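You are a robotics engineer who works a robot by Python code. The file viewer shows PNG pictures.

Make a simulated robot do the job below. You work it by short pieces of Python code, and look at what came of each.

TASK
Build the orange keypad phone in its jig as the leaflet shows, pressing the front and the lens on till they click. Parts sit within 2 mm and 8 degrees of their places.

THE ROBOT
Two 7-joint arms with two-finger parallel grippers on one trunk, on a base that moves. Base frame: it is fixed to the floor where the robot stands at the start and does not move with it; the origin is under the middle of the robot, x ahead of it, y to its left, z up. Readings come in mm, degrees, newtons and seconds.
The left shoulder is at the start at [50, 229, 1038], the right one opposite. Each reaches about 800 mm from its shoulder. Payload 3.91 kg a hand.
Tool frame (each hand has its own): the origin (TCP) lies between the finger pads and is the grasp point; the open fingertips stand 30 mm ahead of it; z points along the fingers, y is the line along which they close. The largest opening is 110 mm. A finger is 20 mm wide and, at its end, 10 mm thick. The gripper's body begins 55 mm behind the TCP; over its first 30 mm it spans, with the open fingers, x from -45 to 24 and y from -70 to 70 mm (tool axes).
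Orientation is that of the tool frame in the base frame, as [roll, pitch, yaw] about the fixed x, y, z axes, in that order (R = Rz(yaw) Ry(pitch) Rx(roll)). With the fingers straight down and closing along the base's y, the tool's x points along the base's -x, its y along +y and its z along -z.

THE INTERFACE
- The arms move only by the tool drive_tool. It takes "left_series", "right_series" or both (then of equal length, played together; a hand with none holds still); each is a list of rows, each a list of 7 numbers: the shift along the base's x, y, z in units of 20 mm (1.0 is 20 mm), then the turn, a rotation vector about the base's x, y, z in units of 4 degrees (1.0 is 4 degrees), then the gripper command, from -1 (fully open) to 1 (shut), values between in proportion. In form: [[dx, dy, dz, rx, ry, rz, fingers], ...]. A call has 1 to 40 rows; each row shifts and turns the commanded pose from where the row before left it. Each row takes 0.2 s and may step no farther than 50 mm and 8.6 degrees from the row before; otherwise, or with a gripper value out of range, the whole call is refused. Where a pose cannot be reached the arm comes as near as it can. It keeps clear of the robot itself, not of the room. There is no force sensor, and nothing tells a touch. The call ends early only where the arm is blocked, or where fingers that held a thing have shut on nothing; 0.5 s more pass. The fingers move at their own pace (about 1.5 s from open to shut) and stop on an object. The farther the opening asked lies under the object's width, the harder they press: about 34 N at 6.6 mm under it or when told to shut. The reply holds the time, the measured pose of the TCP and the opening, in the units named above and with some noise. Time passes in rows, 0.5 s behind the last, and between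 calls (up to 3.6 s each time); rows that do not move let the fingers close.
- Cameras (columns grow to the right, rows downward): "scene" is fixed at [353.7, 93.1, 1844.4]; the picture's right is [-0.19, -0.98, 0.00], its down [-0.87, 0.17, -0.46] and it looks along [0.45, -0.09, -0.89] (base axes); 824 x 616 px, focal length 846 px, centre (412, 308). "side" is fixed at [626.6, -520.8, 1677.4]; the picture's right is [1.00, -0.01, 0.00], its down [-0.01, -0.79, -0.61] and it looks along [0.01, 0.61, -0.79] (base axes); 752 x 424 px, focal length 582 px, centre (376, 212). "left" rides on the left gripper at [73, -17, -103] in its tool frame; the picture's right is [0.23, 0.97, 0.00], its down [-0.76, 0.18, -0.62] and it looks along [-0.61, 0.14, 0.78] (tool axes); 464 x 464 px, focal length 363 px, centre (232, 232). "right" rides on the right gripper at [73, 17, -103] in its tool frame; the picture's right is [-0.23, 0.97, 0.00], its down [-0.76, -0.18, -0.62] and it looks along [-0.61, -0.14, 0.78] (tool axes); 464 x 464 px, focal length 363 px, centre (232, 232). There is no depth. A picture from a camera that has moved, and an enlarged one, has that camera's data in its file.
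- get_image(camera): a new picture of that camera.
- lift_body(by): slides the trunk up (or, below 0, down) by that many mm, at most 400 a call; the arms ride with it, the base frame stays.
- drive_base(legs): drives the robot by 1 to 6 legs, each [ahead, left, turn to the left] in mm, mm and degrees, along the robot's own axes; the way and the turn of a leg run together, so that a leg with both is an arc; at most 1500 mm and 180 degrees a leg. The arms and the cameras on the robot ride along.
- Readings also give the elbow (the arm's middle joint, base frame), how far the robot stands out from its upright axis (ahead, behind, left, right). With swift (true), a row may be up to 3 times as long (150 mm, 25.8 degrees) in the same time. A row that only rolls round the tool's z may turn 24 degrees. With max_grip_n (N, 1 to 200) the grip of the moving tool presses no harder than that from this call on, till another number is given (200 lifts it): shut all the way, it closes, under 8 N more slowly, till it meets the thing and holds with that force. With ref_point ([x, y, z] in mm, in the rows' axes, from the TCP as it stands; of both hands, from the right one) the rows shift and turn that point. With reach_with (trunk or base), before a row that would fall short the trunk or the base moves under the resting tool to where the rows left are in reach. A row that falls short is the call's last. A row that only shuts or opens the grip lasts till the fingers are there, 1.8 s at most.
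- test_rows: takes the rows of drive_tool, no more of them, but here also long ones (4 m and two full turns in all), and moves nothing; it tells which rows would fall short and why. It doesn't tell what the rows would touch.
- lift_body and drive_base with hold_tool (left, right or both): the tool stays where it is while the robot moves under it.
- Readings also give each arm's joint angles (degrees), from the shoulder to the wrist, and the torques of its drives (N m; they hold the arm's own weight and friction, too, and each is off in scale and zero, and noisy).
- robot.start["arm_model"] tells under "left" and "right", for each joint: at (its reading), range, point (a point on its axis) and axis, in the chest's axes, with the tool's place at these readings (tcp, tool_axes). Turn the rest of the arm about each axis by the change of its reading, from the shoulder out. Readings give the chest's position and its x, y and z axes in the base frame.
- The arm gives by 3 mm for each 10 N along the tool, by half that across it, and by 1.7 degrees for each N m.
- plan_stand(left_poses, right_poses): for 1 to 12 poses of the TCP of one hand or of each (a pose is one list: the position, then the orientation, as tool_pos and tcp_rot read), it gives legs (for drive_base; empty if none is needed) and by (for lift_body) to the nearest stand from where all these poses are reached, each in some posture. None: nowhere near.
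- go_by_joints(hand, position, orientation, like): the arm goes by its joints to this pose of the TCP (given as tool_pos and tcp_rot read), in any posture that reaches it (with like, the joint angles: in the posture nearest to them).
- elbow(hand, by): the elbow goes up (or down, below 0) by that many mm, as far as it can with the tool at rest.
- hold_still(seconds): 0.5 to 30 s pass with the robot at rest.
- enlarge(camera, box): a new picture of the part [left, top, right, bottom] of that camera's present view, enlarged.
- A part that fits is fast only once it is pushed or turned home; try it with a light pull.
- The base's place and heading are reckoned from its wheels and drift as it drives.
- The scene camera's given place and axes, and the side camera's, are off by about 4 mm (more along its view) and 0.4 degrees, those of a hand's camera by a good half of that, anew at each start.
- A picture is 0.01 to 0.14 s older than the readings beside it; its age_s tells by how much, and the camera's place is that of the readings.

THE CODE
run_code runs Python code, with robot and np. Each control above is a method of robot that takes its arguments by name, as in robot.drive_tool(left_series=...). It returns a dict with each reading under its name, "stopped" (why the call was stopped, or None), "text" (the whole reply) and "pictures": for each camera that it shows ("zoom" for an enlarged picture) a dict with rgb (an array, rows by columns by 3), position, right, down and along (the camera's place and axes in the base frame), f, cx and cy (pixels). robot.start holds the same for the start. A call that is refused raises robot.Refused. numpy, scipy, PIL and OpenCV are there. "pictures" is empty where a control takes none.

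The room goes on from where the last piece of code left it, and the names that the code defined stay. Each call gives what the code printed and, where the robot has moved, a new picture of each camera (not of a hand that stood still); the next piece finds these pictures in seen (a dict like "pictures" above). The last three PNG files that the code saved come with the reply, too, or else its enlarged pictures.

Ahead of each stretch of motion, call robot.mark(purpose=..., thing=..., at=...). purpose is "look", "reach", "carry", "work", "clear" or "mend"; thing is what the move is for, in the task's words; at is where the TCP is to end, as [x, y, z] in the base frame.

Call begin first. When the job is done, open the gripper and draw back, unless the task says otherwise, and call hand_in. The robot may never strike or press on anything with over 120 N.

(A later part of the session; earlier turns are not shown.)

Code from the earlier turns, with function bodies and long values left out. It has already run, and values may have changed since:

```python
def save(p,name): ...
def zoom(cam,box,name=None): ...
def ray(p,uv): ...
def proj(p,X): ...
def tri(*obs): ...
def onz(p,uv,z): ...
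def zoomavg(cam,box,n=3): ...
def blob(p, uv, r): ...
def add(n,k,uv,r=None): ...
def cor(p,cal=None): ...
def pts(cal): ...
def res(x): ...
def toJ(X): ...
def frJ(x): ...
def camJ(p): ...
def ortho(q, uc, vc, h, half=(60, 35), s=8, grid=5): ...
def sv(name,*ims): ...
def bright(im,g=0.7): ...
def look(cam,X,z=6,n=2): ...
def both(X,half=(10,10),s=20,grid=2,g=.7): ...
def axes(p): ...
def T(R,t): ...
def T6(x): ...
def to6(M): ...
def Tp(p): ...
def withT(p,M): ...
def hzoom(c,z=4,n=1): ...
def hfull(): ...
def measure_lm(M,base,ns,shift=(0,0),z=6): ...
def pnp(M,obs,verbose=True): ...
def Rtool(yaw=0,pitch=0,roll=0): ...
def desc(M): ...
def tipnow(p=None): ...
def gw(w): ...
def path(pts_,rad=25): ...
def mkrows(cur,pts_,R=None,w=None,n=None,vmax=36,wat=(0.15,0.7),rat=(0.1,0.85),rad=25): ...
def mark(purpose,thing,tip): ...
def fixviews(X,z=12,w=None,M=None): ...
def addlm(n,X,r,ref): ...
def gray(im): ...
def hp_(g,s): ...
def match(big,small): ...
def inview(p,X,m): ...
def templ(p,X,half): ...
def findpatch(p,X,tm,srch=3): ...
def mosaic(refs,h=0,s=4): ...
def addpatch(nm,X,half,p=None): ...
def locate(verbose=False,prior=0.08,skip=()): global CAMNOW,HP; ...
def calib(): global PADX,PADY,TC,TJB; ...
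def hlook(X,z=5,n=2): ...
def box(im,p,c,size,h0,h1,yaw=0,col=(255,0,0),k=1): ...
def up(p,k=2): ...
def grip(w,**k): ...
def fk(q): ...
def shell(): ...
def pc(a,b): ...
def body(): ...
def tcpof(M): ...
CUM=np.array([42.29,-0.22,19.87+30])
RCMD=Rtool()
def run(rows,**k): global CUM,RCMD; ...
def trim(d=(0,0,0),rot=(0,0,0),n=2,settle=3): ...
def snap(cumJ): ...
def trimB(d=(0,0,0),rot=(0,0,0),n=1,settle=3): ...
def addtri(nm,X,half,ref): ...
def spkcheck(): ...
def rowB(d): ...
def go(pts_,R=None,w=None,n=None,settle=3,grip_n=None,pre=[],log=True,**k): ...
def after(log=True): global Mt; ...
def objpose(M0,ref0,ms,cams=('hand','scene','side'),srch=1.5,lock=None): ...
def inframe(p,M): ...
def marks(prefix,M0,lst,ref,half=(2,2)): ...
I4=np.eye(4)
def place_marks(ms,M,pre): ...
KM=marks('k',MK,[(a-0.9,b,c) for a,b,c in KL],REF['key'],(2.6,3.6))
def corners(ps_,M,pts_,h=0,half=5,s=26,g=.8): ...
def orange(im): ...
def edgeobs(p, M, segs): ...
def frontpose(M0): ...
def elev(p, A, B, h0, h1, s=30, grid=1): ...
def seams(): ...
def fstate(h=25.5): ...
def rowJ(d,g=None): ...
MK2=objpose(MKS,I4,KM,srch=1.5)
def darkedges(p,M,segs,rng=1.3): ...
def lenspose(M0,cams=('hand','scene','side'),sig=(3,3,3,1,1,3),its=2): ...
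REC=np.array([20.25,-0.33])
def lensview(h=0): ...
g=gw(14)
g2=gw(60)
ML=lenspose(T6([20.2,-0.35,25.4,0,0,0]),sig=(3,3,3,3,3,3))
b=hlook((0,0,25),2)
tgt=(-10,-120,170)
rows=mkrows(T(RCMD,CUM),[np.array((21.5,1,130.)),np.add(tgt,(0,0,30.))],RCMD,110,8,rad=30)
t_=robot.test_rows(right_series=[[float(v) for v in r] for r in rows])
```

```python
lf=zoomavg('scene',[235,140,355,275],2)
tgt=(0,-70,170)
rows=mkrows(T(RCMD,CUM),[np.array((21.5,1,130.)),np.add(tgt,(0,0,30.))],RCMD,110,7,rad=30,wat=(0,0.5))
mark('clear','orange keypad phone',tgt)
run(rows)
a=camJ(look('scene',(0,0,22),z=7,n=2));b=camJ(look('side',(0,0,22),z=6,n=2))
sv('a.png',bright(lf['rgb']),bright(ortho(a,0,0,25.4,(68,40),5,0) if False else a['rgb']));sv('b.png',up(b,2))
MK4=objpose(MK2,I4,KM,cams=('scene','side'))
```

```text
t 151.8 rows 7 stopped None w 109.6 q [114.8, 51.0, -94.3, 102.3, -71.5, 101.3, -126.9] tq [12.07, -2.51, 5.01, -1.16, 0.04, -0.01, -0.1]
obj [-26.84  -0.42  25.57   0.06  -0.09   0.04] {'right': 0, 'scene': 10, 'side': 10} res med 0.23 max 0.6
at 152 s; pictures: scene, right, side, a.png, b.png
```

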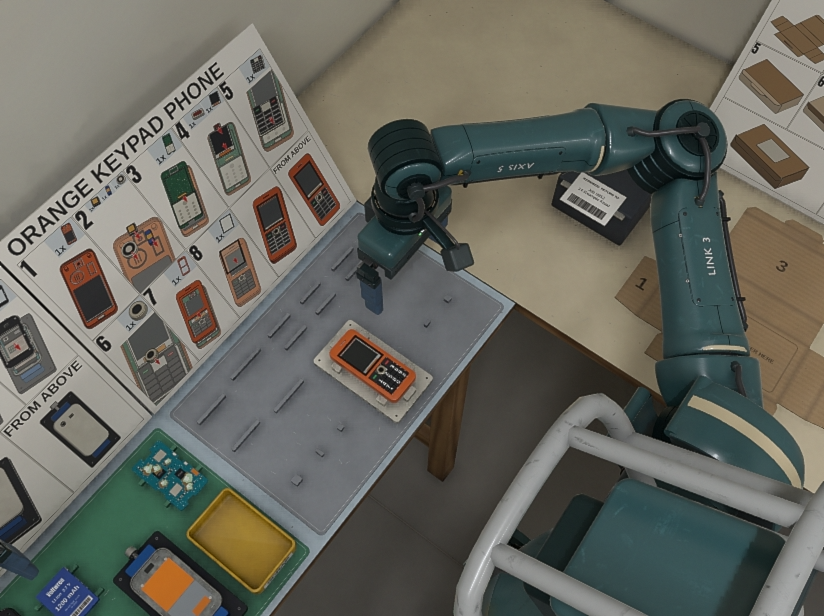

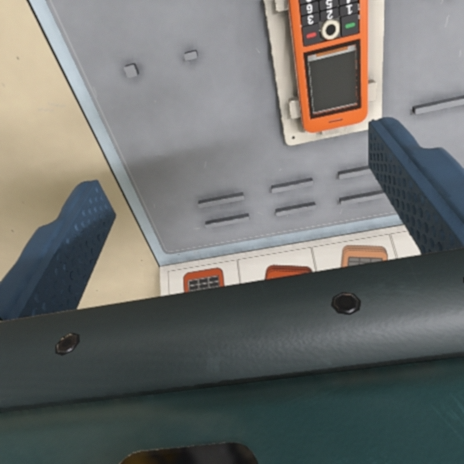

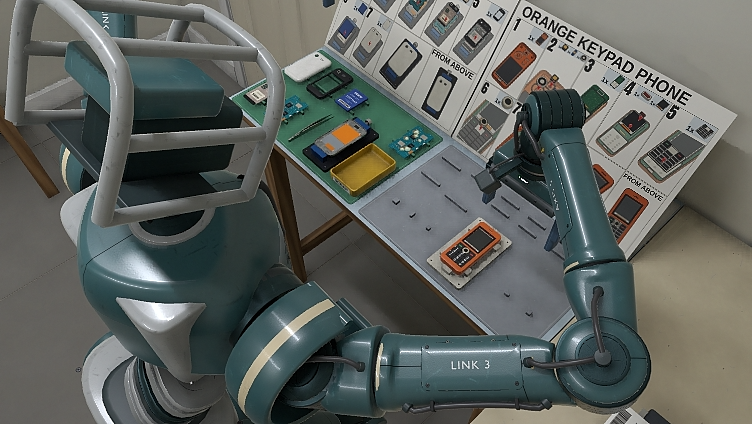

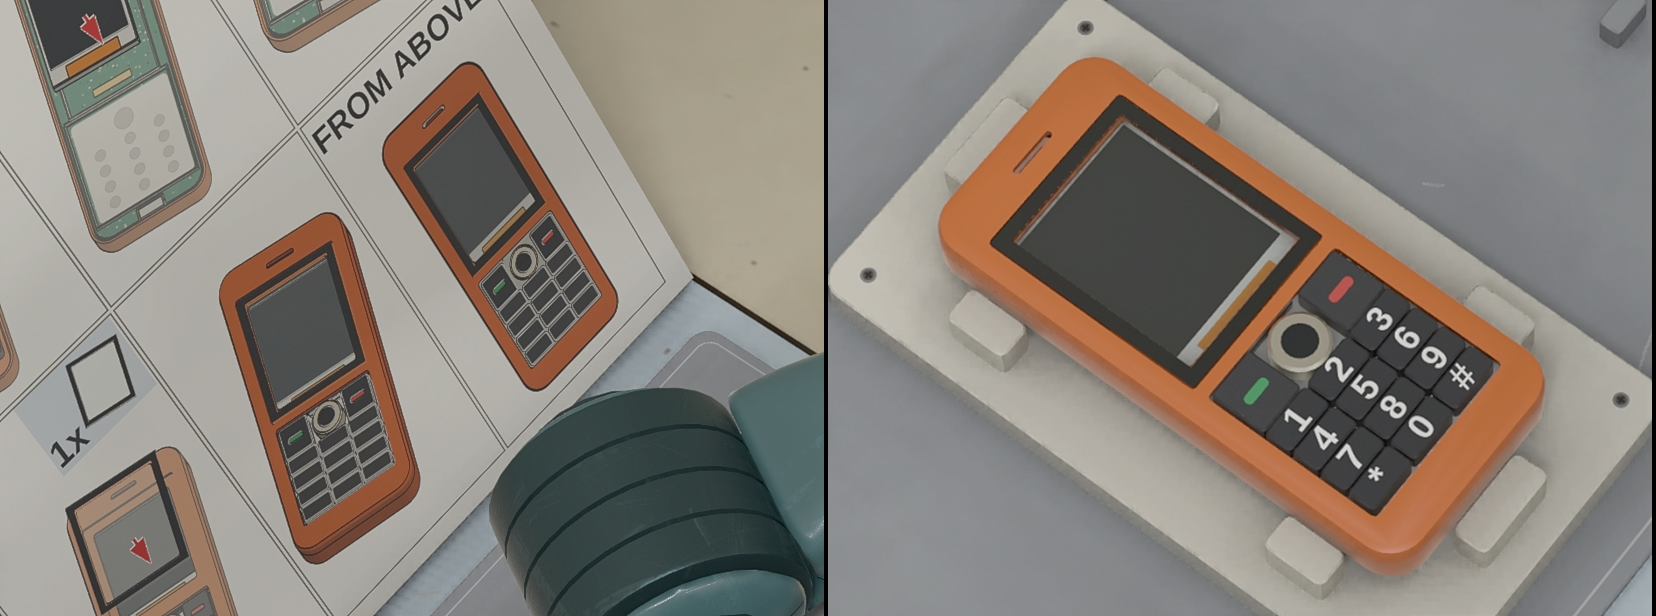

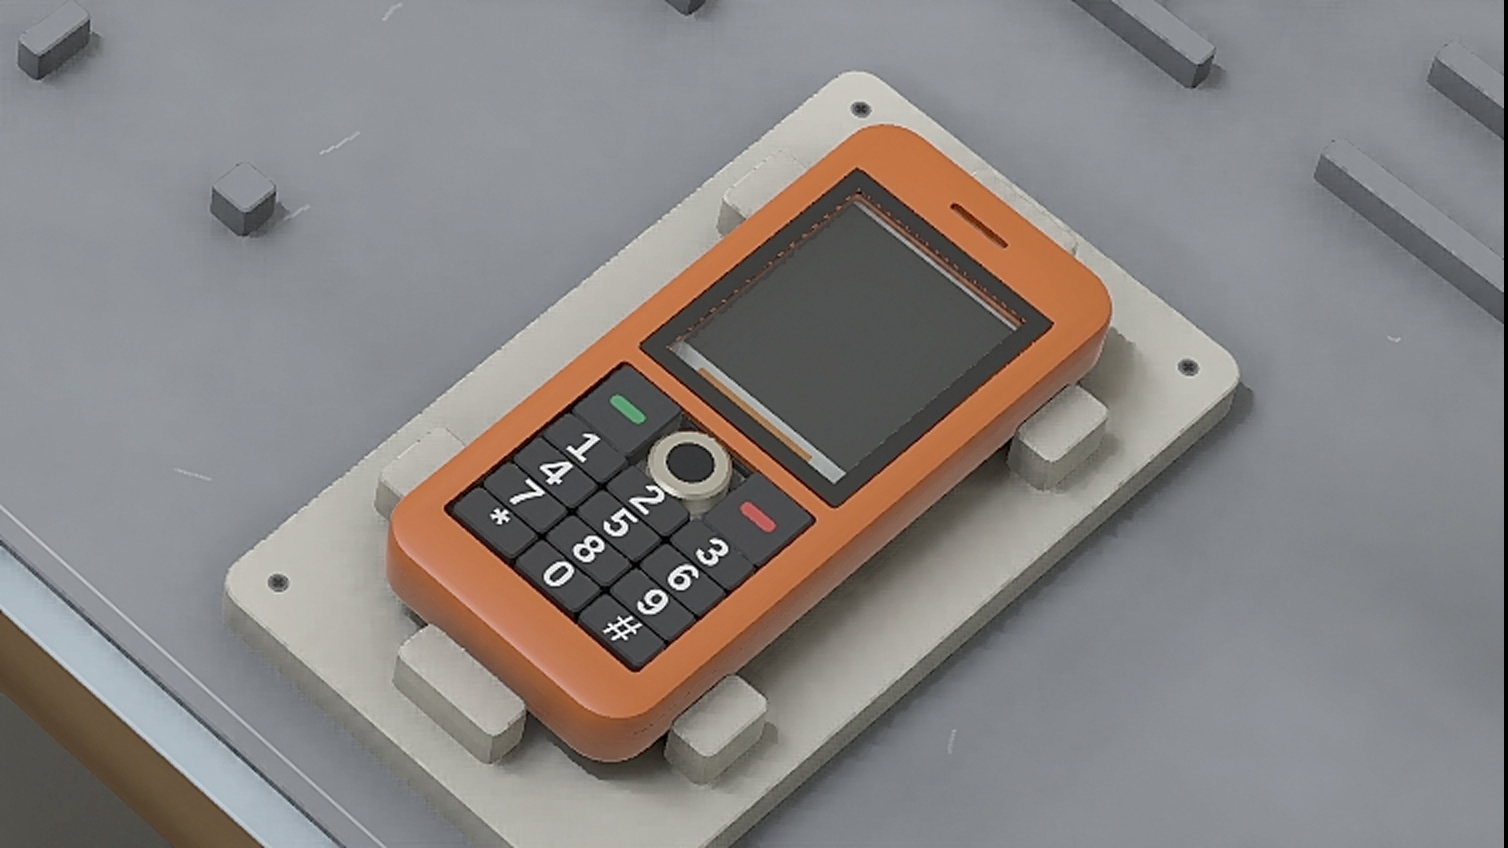

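Request:
hand_in()

```text
Handed in.
```

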